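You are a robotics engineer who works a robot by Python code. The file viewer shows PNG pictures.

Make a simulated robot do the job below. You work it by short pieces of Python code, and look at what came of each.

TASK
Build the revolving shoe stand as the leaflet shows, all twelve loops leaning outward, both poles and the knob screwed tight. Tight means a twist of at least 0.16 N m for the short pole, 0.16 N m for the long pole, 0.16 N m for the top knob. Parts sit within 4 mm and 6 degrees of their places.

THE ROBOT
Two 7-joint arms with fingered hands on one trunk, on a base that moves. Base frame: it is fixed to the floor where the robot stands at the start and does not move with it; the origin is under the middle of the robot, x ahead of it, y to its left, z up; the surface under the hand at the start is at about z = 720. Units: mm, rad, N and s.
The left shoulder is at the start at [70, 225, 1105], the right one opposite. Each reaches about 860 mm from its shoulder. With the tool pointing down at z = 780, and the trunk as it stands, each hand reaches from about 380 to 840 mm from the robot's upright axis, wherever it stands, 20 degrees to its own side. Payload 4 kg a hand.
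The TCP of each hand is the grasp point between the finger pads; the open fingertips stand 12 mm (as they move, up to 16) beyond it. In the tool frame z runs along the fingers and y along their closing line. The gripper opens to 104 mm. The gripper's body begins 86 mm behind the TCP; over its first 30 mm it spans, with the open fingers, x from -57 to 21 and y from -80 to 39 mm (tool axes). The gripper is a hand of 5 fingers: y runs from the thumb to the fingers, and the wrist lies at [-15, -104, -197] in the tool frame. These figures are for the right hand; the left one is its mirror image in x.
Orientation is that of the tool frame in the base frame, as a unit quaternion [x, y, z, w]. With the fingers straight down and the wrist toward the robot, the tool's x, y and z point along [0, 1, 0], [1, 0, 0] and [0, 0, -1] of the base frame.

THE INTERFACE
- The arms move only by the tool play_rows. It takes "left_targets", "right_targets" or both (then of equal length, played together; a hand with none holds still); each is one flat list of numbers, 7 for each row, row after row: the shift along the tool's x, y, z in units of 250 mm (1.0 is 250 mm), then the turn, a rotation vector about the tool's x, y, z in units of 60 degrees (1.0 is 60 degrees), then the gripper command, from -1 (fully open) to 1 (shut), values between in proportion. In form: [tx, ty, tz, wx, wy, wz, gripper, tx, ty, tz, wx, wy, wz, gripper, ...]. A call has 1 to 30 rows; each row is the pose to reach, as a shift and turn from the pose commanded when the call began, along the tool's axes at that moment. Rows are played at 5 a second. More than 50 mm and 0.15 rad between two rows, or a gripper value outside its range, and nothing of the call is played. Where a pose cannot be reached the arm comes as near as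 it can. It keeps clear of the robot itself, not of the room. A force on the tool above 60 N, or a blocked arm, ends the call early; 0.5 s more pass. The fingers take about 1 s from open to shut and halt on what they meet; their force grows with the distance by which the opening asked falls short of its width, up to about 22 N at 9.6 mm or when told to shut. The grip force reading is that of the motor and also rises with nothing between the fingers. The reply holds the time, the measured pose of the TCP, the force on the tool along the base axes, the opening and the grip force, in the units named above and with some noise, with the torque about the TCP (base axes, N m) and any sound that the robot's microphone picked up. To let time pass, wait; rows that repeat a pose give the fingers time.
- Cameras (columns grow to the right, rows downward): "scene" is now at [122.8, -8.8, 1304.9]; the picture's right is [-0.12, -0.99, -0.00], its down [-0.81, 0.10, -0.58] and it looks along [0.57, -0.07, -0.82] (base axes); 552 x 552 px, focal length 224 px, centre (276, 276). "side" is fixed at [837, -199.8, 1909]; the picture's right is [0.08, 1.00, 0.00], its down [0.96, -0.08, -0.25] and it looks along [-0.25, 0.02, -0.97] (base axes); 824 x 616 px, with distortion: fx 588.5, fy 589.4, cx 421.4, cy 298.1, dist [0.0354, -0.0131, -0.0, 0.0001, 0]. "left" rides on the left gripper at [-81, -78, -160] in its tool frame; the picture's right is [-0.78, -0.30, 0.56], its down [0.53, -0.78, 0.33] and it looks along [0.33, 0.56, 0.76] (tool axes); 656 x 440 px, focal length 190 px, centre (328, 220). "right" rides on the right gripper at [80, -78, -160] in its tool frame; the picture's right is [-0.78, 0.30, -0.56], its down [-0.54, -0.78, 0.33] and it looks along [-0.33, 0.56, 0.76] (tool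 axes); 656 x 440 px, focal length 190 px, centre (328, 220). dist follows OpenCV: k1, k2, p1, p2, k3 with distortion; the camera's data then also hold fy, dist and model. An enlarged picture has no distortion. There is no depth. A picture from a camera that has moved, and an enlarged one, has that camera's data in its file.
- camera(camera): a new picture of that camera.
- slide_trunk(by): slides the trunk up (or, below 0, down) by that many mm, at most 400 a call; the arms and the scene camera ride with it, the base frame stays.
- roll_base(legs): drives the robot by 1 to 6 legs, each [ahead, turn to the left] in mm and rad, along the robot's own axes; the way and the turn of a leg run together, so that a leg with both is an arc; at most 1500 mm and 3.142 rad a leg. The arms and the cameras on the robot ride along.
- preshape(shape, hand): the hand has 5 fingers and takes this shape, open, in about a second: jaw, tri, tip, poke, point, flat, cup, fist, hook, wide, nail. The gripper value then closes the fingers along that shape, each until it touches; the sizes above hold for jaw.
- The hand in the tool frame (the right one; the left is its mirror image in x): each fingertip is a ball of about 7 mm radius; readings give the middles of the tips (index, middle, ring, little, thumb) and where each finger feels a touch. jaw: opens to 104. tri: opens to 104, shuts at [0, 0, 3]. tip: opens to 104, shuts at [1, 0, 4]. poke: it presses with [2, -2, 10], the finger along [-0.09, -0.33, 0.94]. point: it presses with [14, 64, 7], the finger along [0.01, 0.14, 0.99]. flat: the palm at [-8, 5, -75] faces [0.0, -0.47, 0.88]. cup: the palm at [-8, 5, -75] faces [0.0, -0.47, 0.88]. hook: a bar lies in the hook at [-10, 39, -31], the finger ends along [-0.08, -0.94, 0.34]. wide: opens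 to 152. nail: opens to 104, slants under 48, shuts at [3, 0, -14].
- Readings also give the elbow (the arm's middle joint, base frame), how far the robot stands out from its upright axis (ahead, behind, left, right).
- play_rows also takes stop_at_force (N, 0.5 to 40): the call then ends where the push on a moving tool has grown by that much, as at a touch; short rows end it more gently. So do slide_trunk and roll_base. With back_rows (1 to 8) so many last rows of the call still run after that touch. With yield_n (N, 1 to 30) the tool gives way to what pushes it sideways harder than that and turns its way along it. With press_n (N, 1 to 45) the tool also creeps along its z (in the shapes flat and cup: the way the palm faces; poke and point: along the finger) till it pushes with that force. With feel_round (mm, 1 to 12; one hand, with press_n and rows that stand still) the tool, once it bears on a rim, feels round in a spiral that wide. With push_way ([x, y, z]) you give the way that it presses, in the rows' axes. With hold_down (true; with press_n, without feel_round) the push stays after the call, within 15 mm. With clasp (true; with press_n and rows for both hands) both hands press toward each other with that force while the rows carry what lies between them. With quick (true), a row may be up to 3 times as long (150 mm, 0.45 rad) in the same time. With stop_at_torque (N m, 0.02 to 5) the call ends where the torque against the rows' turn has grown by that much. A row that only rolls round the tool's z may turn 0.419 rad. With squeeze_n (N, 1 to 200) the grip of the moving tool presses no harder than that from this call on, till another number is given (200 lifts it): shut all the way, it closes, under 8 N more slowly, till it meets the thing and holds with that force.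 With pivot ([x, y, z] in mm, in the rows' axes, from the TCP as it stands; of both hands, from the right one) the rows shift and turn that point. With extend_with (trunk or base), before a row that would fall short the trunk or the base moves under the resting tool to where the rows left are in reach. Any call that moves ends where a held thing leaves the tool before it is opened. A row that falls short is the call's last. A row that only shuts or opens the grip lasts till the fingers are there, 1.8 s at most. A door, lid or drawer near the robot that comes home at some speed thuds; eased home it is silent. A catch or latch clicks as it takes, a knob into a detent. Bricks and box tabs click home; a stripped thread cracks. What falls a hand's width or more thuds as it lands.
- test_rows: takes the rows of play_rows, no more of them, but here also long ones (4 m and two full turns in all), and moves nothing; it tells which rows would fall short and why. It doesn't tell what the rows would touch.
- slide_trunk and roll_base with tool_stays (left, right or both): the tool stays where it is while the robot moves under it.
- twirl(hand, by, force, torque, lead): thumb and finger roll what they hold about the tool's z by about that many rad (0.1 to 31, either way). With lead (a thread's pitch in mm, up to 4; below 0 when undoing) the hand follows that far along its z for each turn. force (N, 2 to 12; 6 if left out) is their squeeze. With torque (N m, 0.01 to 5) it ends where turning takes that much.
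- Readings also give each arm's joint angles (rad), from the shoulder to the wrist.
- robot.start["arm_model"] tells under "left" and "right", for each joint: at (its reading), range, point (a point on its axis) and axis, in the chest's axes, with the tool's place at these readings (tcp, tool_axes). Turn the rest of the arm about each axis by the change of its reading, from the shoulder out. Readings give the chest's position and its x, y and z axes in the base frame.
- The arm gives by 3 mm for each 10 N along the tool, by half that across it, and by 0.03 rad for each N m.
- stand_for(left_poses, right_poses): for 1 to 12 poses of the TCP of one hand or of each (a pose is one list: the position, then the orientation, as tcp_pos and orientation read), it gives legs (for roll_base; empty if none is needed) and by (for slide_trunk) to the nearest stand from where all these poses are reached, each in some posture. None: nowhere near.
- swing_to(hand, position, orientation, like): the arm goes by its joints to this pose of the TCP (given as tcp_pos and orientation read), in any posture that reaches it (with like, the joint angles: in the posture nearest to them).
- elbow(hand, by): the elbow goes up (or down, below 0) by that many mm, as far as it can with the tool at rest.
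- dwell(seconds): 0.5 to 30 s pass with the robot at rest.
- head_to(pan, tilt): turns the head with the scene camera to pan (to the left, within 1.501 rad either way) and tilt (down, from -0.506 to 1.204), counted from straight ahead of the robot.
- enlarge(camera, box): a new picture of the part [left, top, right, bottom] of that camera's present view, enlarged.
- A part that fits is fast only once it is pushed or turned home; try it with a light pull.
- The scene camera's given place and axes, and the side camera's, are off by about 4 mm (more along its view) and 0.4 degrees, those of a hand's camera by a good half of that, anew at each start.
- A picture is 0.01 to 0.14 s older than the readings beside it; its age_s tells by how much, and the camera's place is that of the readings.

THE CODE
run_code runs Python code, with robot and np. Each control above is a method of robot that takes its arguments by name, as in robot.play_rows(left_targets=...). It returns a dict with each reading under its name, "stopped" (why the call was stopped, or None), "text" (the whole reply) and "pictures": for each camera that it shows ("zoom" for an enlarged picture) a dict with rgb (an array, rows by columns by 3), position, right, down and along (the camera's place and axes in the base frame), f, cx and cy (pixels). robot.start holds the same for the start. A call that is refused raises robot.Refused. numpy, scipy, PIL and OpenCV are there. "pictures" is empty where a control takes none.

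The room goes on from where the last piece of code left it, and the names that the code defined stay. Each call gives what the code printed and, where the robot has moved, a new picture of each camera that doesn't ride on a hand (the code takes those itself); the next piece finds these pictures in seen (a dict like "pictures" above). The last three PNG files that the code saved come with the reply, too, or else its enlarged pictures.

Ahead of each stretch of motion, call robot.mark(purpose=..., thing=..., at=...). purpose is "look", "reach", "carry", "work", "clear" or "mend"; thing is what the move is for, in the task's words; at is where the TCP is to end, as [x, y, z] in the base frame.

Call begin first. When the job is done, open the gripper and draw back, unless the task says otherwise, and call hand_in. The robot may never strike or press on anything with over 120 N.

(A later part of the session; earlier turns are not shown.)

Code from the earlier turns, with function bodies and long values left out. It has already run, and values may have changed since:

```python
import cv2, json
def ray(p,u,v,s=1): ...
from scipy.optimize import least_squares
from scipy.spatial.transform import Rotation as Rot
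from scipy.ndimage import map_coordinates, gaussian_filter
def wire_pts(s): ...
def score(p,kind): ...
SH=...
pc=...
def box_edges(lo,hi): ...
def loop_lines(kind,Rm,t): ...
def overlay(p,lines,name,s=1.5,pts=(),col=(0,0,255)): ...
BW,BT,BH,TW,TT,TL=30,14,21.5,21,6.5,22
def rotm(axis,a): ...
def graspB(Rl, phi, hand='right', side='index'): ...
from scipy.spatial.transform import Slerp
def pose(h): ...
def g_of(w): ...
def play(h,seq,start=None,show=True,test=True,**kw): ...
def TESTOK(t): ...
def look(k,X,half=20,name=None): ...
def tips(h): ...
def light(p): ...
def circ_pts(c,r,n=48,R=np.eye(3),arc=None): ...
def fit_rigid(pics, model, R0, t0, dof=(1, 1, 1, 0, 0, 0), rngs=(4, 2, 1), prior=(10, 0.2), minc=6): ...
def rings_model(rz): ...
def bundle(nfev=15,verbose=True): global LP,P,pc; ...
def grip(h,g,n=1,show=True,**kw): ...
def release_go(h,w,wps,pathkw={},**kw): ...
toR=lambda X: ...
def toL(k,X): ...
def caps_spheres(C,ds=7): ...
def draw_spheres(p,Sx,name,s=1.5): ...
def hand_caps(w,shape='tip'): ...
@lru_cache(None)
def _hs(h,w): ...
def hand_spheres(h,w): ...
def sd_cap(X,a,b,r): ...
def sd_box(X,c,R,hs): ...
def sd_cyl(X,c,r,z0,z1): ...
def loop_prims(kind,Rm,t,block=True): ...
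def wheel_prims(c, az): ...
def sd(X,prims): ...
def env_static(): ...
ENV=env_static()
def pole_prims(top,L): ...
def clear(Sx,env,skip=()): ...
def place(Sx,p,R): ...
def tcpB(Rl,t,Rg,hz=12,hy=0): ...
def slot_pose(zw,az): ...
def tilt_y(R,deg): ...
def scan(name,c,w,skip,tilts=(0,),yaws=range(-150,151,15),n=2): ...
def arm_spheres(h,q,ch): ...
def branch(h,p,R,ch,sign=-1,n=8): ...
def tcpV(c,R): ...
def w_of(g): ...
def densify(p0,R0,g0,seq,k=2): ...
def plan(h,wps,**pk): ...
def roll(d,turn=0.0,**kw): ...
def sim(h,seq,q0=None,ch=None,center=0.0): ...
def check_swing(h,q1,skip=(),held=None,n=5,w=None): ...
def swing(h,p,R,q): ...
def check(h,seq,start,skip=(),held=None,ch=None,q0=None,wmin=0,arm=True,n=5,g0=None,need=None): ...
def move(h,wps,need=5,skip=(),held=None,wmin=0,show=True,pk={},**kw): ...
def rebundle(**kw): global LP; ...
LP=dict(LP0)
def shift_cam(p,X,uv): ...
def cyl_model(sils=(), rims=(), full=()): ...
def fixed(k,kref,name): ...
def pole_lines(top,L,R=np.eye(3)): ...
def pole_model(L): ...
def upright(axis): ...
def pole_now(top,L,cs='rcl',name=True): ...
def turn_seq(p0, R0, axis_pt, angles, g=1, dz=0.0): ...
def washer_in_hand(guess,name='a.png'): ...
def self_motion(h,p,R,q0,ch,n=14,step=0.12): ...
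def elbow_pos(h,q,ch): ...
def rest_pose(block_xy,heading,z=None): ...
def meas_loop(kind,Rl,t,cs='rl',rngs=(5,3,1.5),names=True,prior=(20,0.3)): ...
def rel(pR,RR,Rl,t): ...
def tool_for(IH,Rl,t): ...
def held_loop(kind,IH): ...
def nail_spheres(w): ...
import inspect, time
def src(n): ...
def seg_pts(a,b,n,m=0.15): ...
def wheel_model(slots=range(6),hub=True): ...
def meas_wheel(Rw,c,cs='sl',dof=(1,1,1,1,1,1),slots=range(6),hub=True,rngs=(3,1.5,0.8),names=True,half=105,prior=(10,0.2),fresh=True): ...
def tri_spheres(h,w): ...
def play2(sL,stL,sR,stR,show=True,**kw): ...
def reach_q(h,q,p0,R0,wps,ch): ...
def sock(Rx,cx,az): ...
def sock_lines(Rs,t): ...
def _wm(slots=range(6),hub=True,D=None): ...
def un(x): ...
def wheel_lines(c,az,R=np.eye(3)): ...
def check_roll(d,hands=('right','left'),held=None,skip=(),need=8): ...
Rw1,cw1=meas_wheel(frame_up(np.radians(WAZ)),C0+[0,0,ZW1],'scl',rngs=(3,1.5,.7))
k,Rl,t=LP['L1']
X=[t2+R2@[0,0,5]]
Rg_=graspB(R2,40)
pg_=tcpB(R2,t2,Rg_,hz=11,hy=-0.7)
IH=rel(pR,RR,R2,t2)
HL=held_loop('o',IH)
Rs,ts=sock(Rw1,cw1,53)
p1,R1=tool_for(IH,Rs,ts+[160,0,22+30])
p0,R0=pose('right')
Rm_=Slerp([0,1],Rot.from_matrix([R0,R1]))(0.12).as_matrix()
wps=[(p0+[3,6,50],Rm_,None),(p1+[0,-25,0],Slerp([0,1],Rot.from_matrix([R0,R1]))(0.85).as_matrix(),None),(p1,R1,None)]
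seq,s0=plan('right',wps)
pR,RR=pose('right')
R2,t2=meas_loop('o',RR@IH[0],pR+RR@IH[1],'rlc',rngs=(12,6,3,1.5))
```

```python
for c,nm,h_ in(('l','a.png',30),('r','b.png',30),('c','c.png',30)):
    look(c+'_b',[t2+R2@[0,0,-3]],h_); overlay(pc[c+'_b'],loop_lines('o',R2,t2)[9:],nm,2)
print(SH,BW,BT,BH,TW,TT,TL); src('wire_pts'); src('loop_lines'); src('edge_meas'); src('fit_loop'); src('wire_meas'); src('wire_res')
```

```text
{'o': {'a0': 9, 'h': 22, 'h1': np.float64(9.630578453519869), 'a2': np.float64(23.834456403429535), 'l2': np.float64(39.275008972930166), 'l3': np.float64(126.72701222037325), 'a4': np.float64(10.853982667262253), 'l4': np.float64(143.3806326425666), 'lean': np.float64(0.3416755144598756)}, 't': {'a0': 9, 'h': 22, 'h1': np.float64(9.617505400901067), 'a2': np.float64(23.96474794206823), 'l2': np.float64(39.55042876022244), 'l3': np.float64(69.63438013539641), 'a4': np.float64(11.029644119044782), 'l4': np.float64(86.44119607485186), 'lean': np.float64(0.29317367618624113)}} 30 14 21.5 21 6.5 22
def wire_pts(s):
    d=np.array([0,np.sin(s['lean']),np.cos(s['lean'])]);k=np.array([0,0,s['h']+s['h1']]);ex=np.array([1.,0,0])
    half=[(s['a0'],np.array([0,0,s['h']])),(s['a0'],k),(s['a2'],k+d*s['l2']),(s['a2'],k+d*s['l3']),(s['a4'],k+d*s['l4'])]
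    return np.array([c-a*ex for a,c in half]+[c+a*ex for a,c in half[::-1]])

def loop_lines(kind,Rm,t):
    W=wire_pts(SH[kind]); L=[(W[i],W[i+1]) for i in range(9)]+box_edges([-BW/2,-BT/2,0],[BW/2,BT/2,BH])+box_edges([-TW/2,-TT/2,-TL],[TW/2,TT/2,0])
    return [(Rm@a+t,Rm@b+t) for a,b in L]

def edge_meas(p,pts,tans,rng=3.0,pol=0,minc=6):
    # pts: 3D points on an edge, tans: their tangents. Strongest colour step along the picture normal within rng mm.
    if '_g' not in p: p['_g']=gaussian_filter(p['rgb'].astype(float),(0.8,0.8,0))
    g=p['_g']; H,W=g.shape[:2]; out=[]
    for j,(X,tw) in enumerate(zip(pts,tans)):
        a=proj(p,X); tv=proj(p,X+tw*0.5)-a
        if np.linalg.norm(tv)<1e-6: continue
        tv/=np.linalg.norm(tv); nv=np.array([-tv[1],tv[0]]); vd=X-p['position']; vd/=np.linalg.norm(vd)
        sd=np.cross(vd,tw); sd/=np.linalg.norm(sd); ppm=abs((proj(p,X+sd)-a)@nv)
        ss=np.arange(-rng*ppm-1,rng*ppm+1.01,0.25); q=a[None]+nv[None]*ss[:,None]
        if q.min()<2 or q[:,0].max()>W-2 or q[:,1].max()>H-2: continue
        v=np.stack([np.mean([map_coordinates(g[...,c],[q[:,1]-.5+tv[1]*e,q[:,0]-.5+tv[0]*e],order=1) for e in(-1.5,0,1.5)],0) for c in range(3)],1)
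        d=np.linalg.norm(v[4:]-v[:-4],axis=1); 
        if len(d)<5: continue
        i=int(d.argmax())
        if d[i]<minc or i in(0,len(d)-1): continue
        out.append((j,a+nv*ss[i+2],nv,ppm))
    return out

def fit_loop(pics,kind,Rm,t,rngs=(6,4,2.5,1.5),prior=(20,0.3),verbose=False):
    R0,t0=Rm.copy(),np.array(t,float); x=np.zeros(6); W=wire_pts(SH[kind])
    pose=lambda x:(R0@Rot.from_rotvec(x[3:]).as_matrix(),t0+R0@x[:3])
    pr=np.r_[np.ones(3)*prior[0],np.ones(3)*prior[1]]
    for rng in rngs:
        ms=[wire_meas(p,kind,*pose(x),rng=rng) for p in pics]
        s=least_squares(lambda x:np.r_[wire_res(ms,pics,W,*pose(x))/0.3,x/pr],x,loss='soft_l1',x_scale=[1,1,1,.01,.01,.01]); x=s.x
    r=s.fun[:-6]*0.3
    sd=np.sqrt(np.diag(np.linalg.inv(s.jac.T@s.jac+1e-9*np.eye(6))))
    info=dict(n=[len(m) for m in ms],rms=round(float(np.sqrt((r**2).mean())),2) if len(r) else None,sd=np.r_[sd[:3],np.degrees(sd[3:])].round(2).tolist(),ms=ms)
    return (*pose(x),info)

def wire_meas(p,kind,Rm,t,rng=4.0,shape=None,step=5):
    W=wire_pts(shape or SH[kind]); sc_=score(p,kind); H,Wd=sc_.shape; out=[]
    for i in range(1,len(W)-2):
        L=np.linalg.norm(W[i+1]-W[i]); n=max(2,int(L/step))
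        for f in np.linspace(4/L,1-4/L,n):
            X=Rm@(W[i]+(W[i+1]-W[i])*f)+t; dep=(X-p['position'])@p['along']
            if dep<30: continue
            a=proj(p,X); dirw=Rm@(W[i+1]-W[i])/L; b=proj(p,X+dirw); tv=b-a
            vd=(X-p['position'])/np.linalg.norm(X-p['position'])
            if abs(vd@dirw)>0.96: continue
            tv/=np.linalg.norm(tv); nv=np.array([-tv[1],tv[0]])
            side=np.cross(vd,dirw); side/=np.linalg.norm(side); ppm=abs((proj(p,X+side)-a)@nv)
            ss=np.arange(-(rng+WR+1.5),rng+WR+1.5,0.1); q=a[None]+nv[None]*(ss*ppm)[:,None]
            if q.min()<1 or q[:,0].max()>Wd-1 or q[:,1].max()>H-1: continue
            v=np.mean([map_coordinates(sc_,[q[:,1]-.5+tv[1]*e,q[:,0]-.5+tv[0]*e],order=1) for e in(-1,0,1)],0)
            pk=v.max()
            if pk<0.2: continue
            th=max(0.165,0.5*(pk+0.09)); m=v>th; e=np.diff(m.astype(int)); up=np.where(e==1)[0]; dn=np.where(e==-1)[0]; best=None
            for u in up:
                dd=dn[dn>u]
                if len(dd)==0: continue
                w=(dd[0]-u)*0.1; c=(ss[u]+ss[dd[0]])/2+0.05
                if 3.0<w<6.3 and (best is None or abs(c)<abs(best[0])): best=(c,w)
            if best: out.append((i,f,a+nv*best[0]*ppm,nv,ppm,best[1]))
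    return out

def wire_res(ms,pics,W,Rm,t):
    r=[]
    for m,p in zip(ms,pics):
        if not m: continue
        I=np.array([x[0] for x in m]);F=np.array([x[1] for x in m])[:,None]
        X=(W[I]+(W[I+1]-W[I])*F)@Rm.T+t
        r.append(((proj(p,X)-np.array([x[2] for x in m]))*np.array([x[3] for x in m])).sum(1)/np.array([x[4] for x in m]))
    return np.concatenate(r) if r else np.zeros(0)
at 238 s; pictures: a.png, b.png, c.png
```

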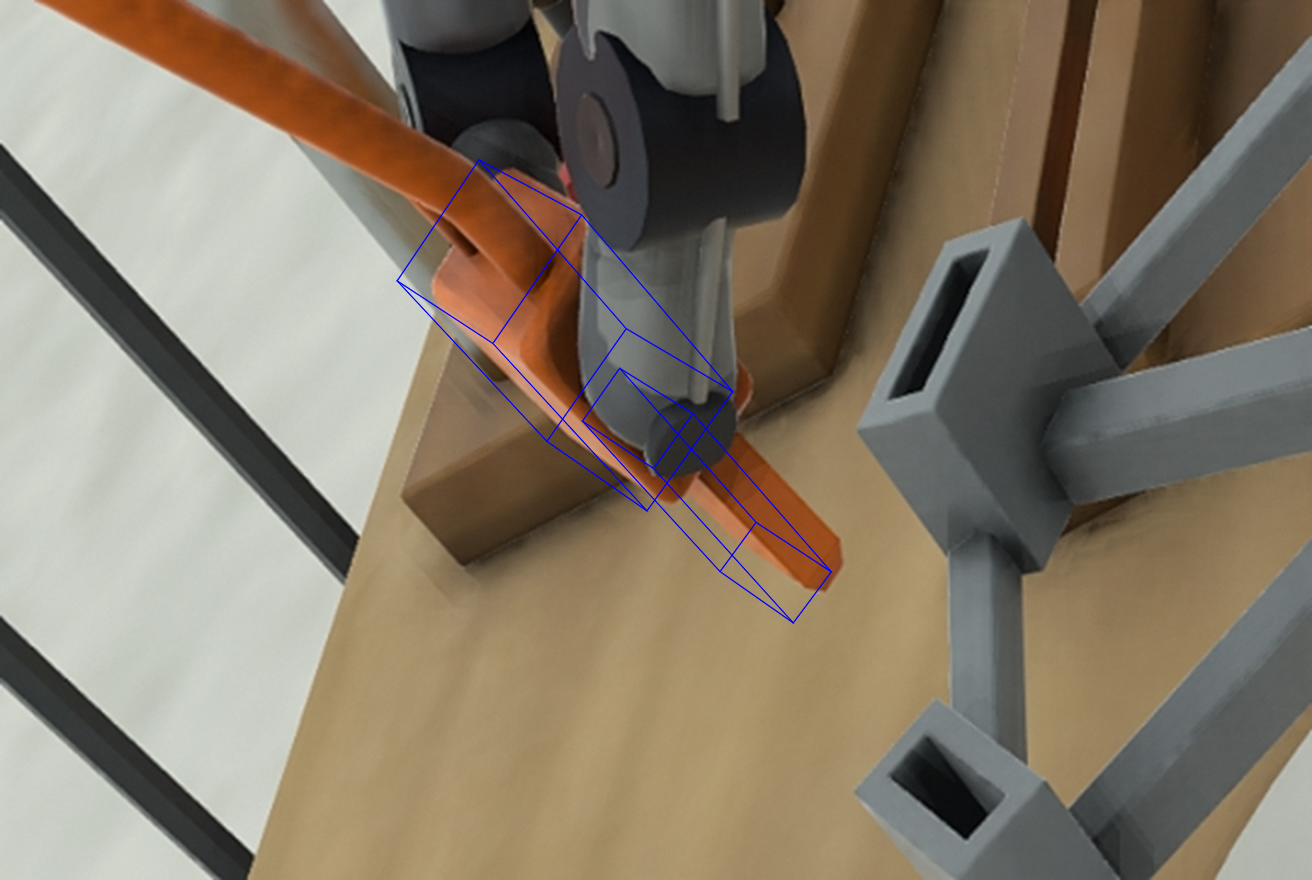

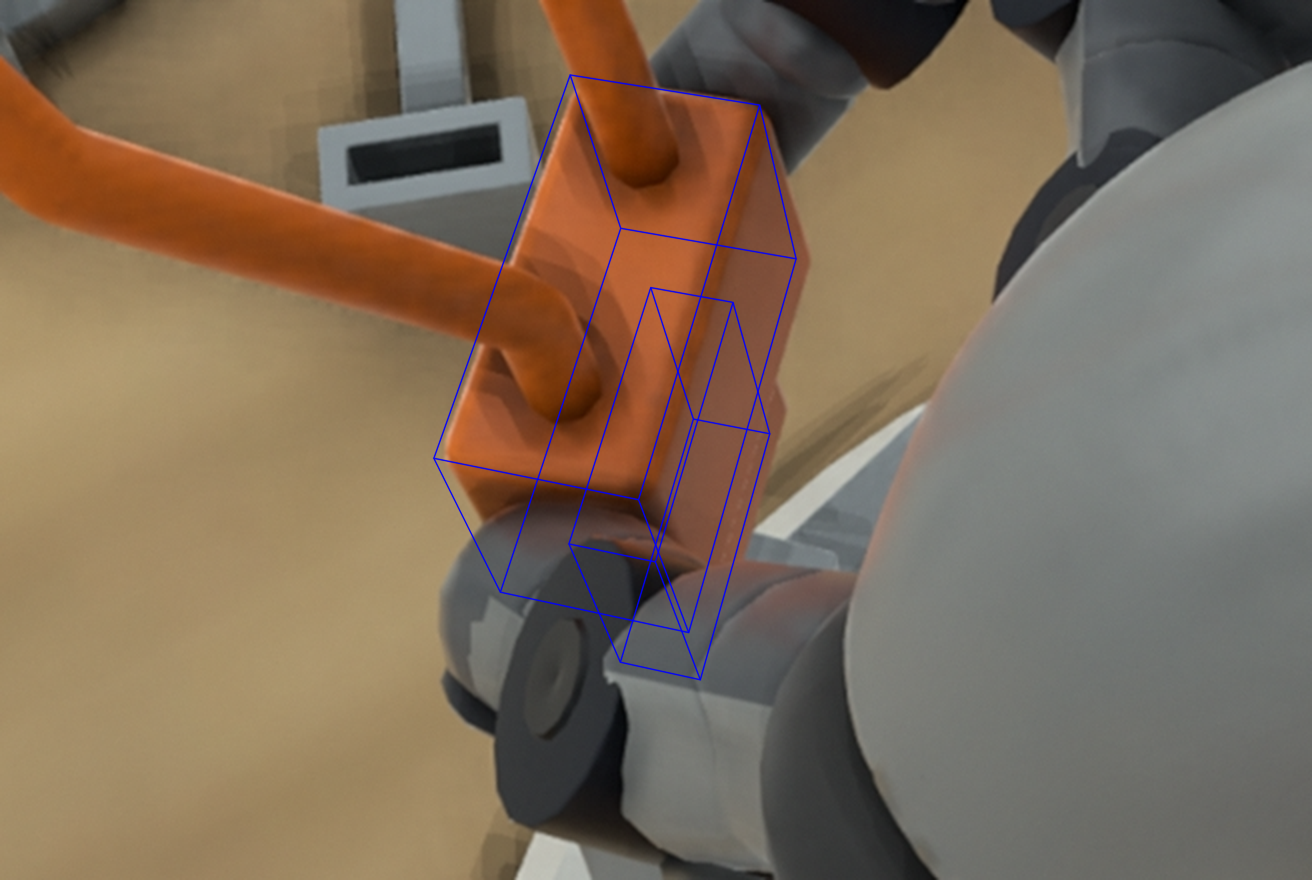

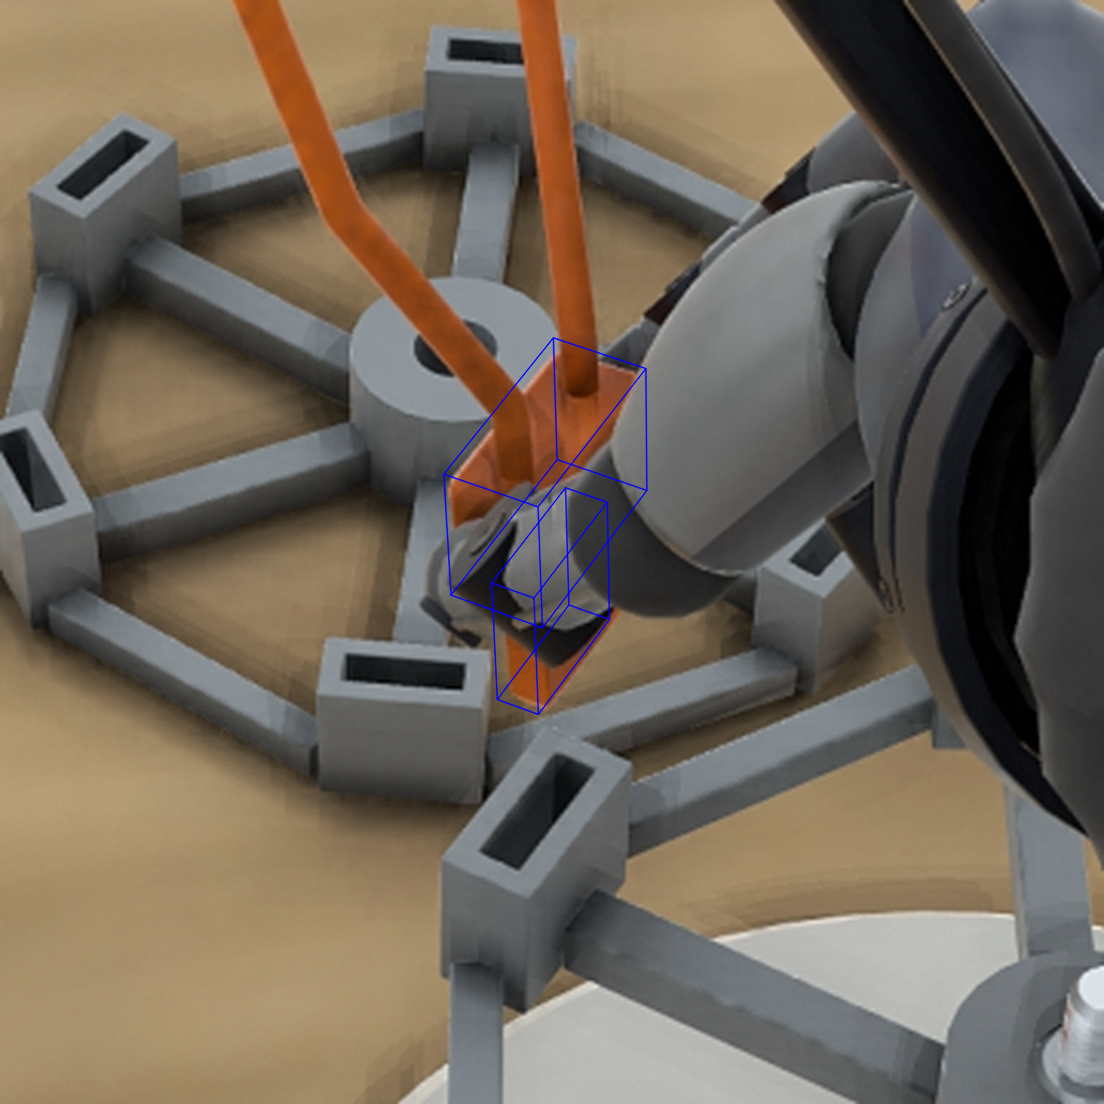

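```python
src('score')
def contour_rays(p,kind,step=6):
    key='_cr'+kind+str(step)
    if key in p: return p[key]
    s=score(p,kind); m=(s>0.19).astype(np.uint8); m=cv2.morphologyEx(m,cv2.MORPH_OPEN,np.ones((2,2),np.uint8))
    cs,_=cv2.findContours(m,cv2.RETR_LIST,cv2.CHAIN_APPROX_NONE); H,W=m.shape; out=[]
    if '_g' not in p: p['_g']=gaussian_filter(p['rgb'].astype(float),(0.8,0.8,0))
    for c in cs:
        c=c[:,0].astype(float)
        if len(c)<20: continue
        i=np.arange(0,len(c),step); tv=c[(i+3)%len(c)]-c[i-3]; tv/=np.linalg.norm(tv,axis=1)[:,None]+1e-9; nv=tv[:,::-1]*[1,-1]; a=c[i]
        ok=(a[:,0]>5)&(a[:,0]<W-6)&(a[:,1]>5)&(a[:,1]<H-6); a,nv=a[ok],nv[ok]
        if not len(a): continue
        ss=np.arange(-3.5,3.51,0.25); q=a[:,None]+nv[:,None]*ss[None,:,None]
        v=np.stack([map_coordinates(p['_g'][...,k],[q[...,1],q[...,0]],order=1) for k in range(3)],-1)
        d=np.linalg.norm(v[:,4:]-v[:,:-4],axis=2); j=d.argmax(1); ok=(j>0)&(j<d.shape[1]-1)&(d.max(1)>8)
        out.append((a+nv*ss[j+2][:,None]+0.5)[ok])
    uv=np.concatenate(out) if out else np.zeros((0,2))
    D=np.array([ray(p,u,v)[1] for u,v in uv]); D/=np.linalg.norm(D,axis=1)[:,None]; p[key]=(uv,D); return uv,D
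LM={'o':dict(bx=15.,by=7.,bh=20.,br=1.,tx=11.,ty=3.,tl=21.,tc=1.5,a0=9.,kz=30.,a2=23.8,l2=39.3,l3=126.7,a4=10.9,l4=143.4,lean=18.,wr=2.25)}
def wire2(m):
    le=np.radians(m['lean']); d=np.array([0,np.sin(le),np.cos(le)]);k=np.array([0,0,m['kz']]);ex=np.array([1.,0,0])
    half=[(m['a0'],np.array([0,0,m['bh']-3])),(m['a0'],k),(m['a2'],k+d*m['l2']),(m['a2'],k+d*m['l3']),(m['a4'],k+d*m['l4'])]
    return np.array([c-a*ex for a,c in half]+[c+a*ex for a,c in half[::-1]])
def gold(f,lo,hi,n=16):
    for _ in range(n):
        a=lo+(hi-lo)*0.382; b=lo+(hi-lo)*0.618; c=f(a)<f(b); hi=np.where(c,b,hi); lo=np.where(c,lo,a)
    return f((lo+hi)/2)
def sil_dist(m,o,D,parts=False):
    W=wire2(m); best=np.full(len(D),1e3)
    for i in range(9):
        a,e=W[i],W[i+1]-W[i]; w=a-o; ed=D@e; wd=D@w
        s=np.clip((wd*ed-w@e)/(e@e-ed**2+1e-9),0,1); X=w+s[:,None]*e; best=np.minimum(best,np.linalg.norm(X-(X*D).sum(1)[:,None]*D,axis=1)-m['wr'])
    s0=-(D@o); near=np.linalg.norm(o+s0[:,None]*D,axis=1)<40; db=np.full(len(D),1e3); dt=db.copy()
    if near.any():
        Dn=D[near]; s0=s0[near]; hb=np.array([m['bx'],m['by'],m['bh']/2])-m['br']
        def fb(s):
            q=np.abs(o+s[:,None]*Dn-[0,0,m['bh']/2])-hb; return np.linalg.norm(np.maximum(q,0),axis=1)+np.minimum(q.max(1),0)-m['br']
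        def ft(s):
            X=o+s[:,None]*Dn; x=np.abs(X[:,0])-m['tx']; y=np.abs(X[:,1])-m['ty']; z=-X[:,2]-m['tl']
            return np.max([x,y,z,X[:,2]-2,(x+z+m['tc'])*.707,(y+z+m['tc'])*.707],0)
        db[near]=gold(fb,s0-35,s0+35); dt[near]=gold(ft,s0-35,s0+35)
    if parts: return np.stack([best,db,dt],1)
    return np.minimum(best,np.minimum(db,dt))
Wc=wire_pts(SH['o'])@R2.T+t2
G={c:[look(c+'_f',np.r_[Wc,[t2+R2@[0,0,-22]]],{'r':14,'c':6,'l':14,'s':14}[c]),look(c+'_b',[t2+R2@[0,0,-2]],28)] for c in 'rlcs'}
Ri=R2@rotm([1,0,0],np.radians(-1.6)); ti=t2+R2@[0,-1.2,0]
data={}
for c,F in G.items():
    Ds=[]
    for p in F:
        uv,D=contour_rays(p,'o'); d=sil_dist(LM['o'],Ri.T@(p['position']-ti),D@Ri); Ds.append(D[np.abs(d)<3.5])
    data[c]=(F[0]['position'],np.concatenate(Ds)); print(c,len(data[c][1]),F[0]['position']-F[1]['position'])
keys=list(LM['o']); m0=np.array([LM['o'][k] for k in keys]); sg=np.array([0.05 if k=='bx' else 0.3 if k in('br','wr') else 2. for k in keys]); nk=len(keys); cl=list(data)
def un(x):
    m=dict(zip(keys,x[:nk])); y=x[nk:nk+6]; Ps=[]
    for j in range(len(cl)):
        z=y+x[nk+6+6*j:nk+12+6*j]; Ps.append((Ri@Rot.from_rotvec(z[3:]).as_matrix(),ti+z[:3]))
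    return m,Ps
x=np.r_[m0,np.zeros(6+6*len(cl))]; prs=np.r_[sg,[5]*3,[.1]*3,np.tile([.8]*3+[.003]*3,len(cl))]; x00=x.copy()
t00=time.time()
for sc_ in(1.0,0.3,0.12):
    def f(x):
        m,Ps=un(x); r=np.concatenate([sil_dist(m,R.T@(data[c][0]-t),data[c][1]@R) for c,(R,t) in zip(cl,Ps)])/sc_
        return np.r_[np.sign(r)*np.sqrt(np.log1p(r*r))*0.5,(x-x00)/prs]
    s=least_squares(f,x,x_scale=np.minimum(prs,1),max_nfev=15,diff_step=None); x=s.x
    m,Ps=un(x); print(sc_,{k:round(float(v),2) for k,v in m.items()},round(time.time()-t00))
for c,(R,t) in zip(cl,Ps):
    d=sil_dist(m,R.T@(data[c][0]-t),data[c][1]@R); print(c,t,R[:,2].round(3).tolist(),np.median(np.abs(d)).round(3),(np.abs(d)<.3).mean().round(2))
```

```text
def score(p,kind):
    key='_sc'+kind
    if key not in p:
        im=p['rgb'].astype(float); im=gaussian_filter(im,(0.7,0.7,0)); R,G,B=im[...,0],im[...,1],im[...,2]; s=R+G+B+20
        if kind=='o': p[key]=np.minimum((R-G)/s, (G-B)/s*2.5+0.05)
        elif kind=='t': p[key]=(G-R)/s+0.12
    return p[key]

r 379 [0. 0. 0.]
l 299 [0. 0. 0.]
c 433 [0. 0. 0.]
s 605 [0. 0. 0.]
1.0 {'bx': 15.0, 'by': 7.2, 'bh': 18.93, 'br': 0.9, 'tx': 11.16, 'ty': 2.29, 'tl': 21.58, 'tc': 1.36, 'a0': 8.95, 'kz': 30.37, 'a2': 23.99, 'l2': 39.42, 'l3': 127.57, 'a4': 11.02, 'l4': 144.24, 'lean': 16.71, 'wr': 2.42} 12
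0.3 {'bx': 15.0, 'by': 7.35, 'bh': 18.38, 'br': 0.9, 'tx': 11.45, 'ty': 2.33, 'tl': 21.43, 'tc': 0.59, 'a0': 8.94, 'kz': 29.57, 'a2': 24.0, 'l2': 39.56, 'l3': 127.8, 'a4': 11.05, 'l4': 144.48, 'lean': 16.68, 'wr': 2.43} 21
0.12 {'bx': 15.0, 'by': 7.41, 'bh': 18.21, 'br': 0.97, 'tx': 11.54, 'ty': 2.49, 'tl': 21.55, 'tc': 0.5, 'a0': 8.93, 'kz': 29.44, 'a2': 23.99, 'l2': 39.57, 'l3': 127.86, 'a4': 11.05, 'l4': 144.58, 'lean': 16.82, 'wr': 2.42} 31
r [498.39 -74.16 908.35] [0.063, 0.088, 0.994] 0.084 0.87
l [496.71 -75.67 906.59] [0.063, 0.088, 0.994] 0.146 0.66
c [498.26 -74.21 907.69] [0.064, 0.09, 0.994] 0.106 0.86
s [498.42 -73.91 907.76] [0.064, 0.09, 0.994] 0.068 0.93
at 238 s; pictures: 680_zoom.png, 682_zoom.png, 684_zoom.png
```

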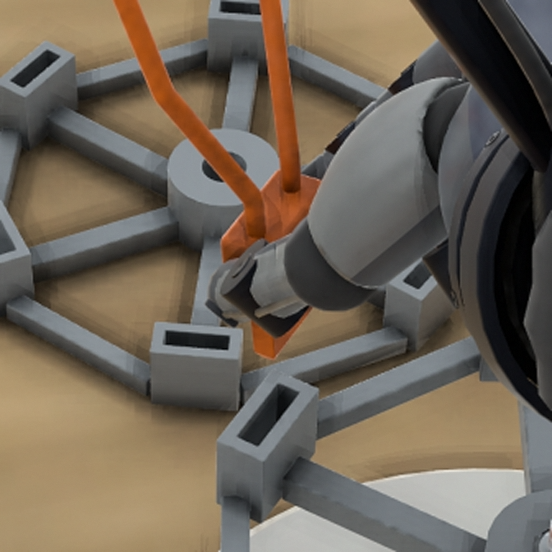

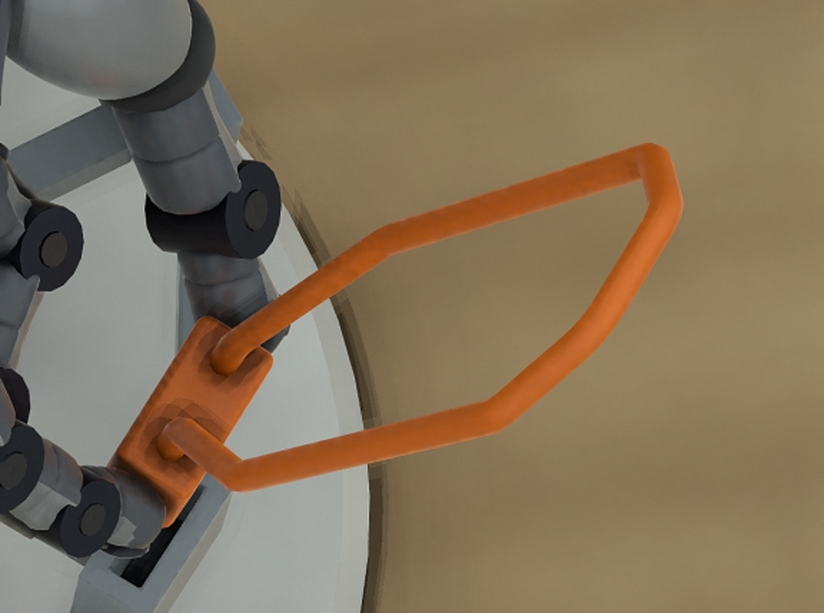

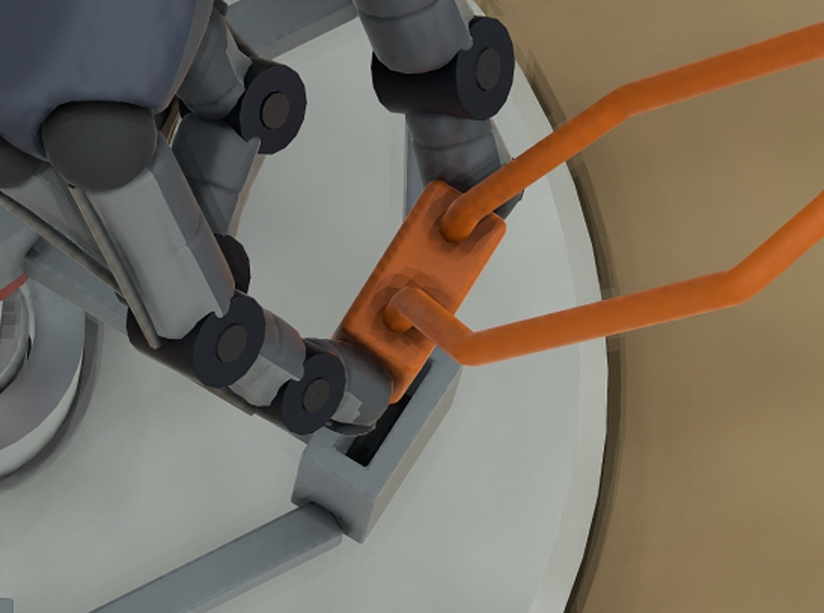

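```python
def gather(name,kind,Rl,t,cs,tol=3.5,m=None,pre=''):
    m=m or LM[kind]; Wc=wire2(m)@Rl.T+t; out=[]
    for c in cs:
        F=[look(c+'_f'+name,np.r_[Wc,[t+Rl@[0,0,-22]]],{'r':14,'c':6,'l':14,'s':14}[c]),look(c+'_b'+name,[t+Rl@[0,0,-2]],28)]; Ds=[]
        for p in F:
            uv,D=contour_rays(p,kind)
            if len(D): d=sil_dist(m,Rl.T@(p['position']-t),D@Rl); Ds.append(D[np.abs(d)<tol])
        if Ds: out.append((c,F[0]['position'],np.concatenate(Ds)))
    return out
def fit_shape(kind,objs,free,sig=None,scs=(0.6,0.25,0.12)):
    m0=dict(LM[kind]); keys=list(free); nk=len(keys); x=[m0[k] for k in keys]; prs=[free[k] for k in keys]; idx=[]
    for R,t,V in objs:
        i0=len(x); x+=[0]*6; prs+=[4]*3+[.1]*3
        for v in V: idx.append((i0,len(x),R,t,v)); x+=[0]*6; prs+=[1.]*3+[.003]*3
    x=np.array(x,float); prs=np.array(prs); x00=x.copy()
    def ps(x,e): z=x[e[0]:e[0]+6]+x[e[1]:e[1]+6]; return e[2]@Rot.from_rotvec(z[3:]).as_matrix(),e[3]+z[:3]
    def rs(x,e,sc_):
        m=dict(m0,**dict(zip(keys,x[:nk]))); R,t=ps(x,e); r=sil_dist(m,R.T@(e[4][1]-t),e[4][2]@R)/sc_; return np.sign(r)*np.sqrt(np.log1p(r*r))*0.5
    for sc_ in scs:
        f=lambda x:np.concatenate([rs(x,e,sc_) for e in idx]+[(x-x00)/prs])
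        def J(x):
            B=[]
            for e in idx:
                r0=rs(x,e,sc_); Jb=np.zeros((len(r0),len(x)))
                for j in list(range(nk))+list(range(e[0],e[0]+6)):
                    h=1e-2 if j<nk or j-e[0]<3 else 1e-4; y=x.copy(); y[j]+=h; Jb[:,j]=(rs(y,e,sc_)-r0)/h
                Jb[:,e[1]:e[1]+6]=Jb[:,e[0]:e[0]+6]; B.append(Jb)
            return np.concatenate(B+[np.diag(1/prs)])
        x=least_squares(f,x,J,x_scale=np.minimum(prs,1),max_nfev=14).x
    m=dict(m0,**dict(zip(keys,map(float,x[:nk])))); print({k:round(v,2) for k,v in m.items()})
    for e in idx:
        R,t=ps(x,e); d=sil_dist(m,R.T@(e[4][1]-t),e[4][2]@R); print(' ',e[4][0],len(d),t,'z',R[:,2].round(3).tolist(),np.median(np.abs(d)).round(3),(np.abs(d)<.3).mean().round(2))
    return m,[ps(x,e) for e in idx]
LM['o'].update({k:float(v) for k,v in m.items()}); LM['o'].update(tx=11,ty=3,tc=1.5)
conv=lambda Rl,t:(Rl@rotm([1,0,0],np.radians(-2.7)),t+Rl@[0,-1.3,0.3])
objs=[(Ps[0][0],Ps[0][1],[(c,*data[c]) for c in cl])]
for n,cs in(('L2','sc'),('L3','s'),('O1','csl')):
    Rl,t=conv(*LP[n][1:]); objs.append((Rl,t,gather(n,'o',Rl,t,cs,3)))
mo,PS=fit_shape('o',objs,dict(bx=.3,by=1,bh=2,br=.3,tx=1,ty=1,tl=2,tc=1,a0=1,kz=2,a2=1,l2=1,l3=1,a4=1,l4=1,lean=2,wr=.3))
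```

```text
Traceback (most recent call last):
  File "code115", line 38, in <module>
    Rl,t=conv(*LP[n][1:]); objs.append((Rl,t,gather(n,'o',Rl,t,cs,3)))
                                             ~~~~~~^^^^^^^^^^^^^^^^^
  File "code115", line 6, in gather
    uv,D=contour_rays(p,kind)
         ~~~~~~~~~~~~^^^^^^^^
  File "code114", line 19, in contour_rays
    D=np.array([ray(p,u,v)[1] for u,v in uv]); D/=np.linalg.norm(D,axis=1)[:,None]; p[key]=(uv,D); return uv,D
                                                  ~~~~~~~~~~~~~~^^^^^^^^^^
numpy.exceptions.AxisError: axis 1 is out of bounds for array of dimension 1
at 238 s; pictures: 688_zoom.png, 690_zoom.png, 692_zoom.png
```

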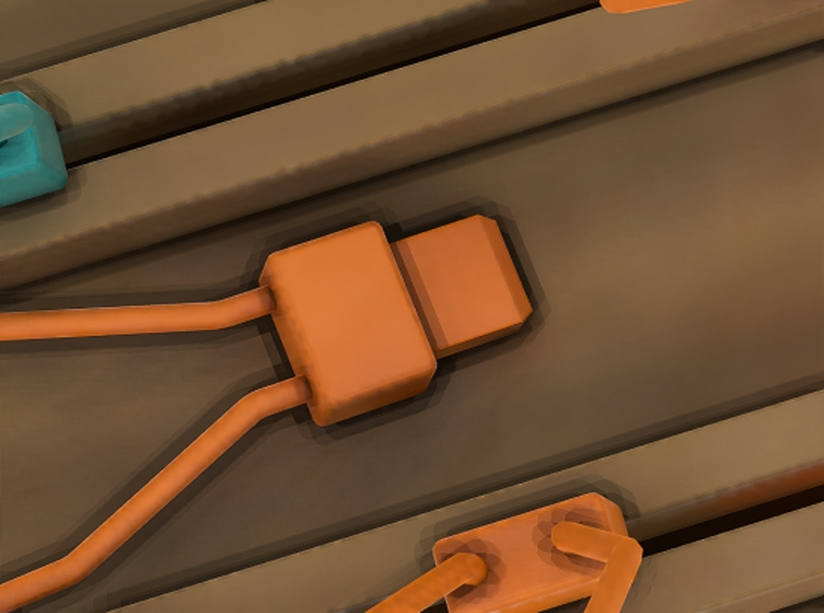

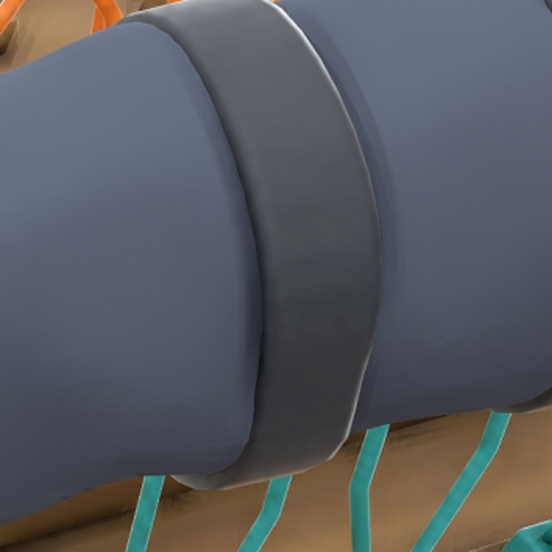

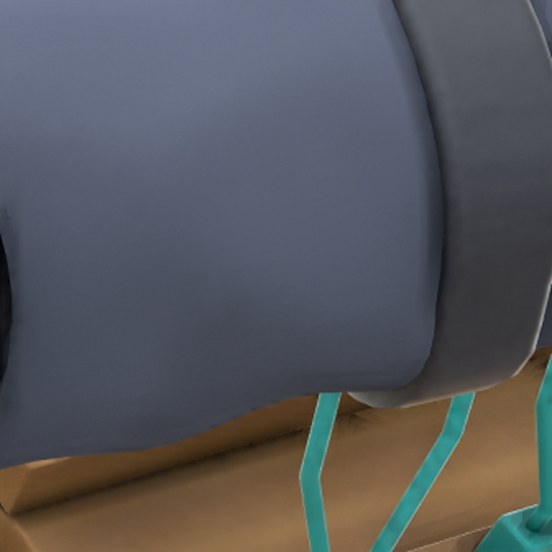

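```python
_cr=contour_rays
def contour_rays(p,kind,step=6):
    try: return _cr(p,kind,step)
    except Exception: return np.zeros((0,2)),np.zeros((0,3))
objs=objs[:1]
for n,cs in(('L2','s'),('L3','s'),('O1','sl'),('O2','sl')):
    Rl,t=conv(*LP[n][1:]); objs.append((Rl,t,gather(n,'o',Rl,t,cs,3)))
mo,PS=fit_shape('o',objs,dict(bx=.3,by=1,bh=2,br=.3,tx=1,ty=1,tl=2,tc=1,a0=1,kz=2,a2=1,l2=1,l3=1,a4=1,l4=1,lean=2,wr=.3))
def loop_lines2(m,R,t):
    W=wire2(m); L=[(W[i],W[i+1]) for i in range(9)]+box_edges([-m['bx'],-m['by'],0],[m['bx'],m['by'],m['bh']])+box_edges([-m['tx'],-m['ty'],-m['tl']+m['tc']],[m['tx'],m['ty'],0])
    q=[np.array([sx*(m['tx']-m['tc']),sy*(m['ty']-m['tc']),-m['tl']]) for sx,sy in((1,1),(1,-1),(-1,-1),(-1,1))]; L+=[(q[j],q[j-1]) for j in range(4)]
    return [(R@a+t,R@b+t) for a,b in L]
overlay(pc['l_b'],loop_lines2(mo,*PS[1]),'a.png',2); overlay(pc['r_b'],loop_lines2(mo,*PS[0]),'b.png',2); overlay(pc['s_bL2'],loop_lines2(mo,*PS[4]),'c.png',1.5)
```

```text
{'bx': 15.33, 'by': 7.32, 'bh': 21.1, 'br': 1.26, 'tx': 11.17, 'ty': 2.47, 'tl': 21.91, 'tc': 2.37, 'a0': 8.84, 'kz': 30.98, 'a2': 24.02, 'l2': 40.4, 'l3': 128.23, 'a4': 11.1, 'l4': 144.97, 'lean': 17.64, 'wr': 2.5}
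  r 379 [498.07 -74.2  906.52] z [0.058, 0.077, 0.995] 0.153 0.84
  l 299 [496.78 -75.81 904.78] z [0.058, 0.077, 0.995] 0.214 0.62
  c 433 [497.97 -74.17 905.69] z [0.058, 0.078, 0.995] 0.137 0.86
  s 605 [498.4  -73.82 905.71] z [0.056, 0.078, 0.995] 0.079 0.95
  s 619 [ 614.24 -448.67  748.21] z [0.314, -0.87, 0.379] 0.073 0.95
  s 508 [ 662.64 -595.92  757.05] z [0.958, -0.004, 0.288] 0.095 0.83
  s 278 [ 550.87 -365.52  761.29] z [0.038, 0.012, 0.999] 0.056 0.9
  l 185 [ 549.7  -365.83  761.23] z [0.036, 0.011, 0.999] 0.216 0.59
  s 569 [ 666.34 -421.38  760.52] z [0.037, 0.011, 0.999] 0.072 0.91
  l 88 [ 665.24 -421.9   759.44] z [0.038, 0.011, 0.999] 0.365 0.39
at 238 s; pictures: a.png, b.png, c.png
```

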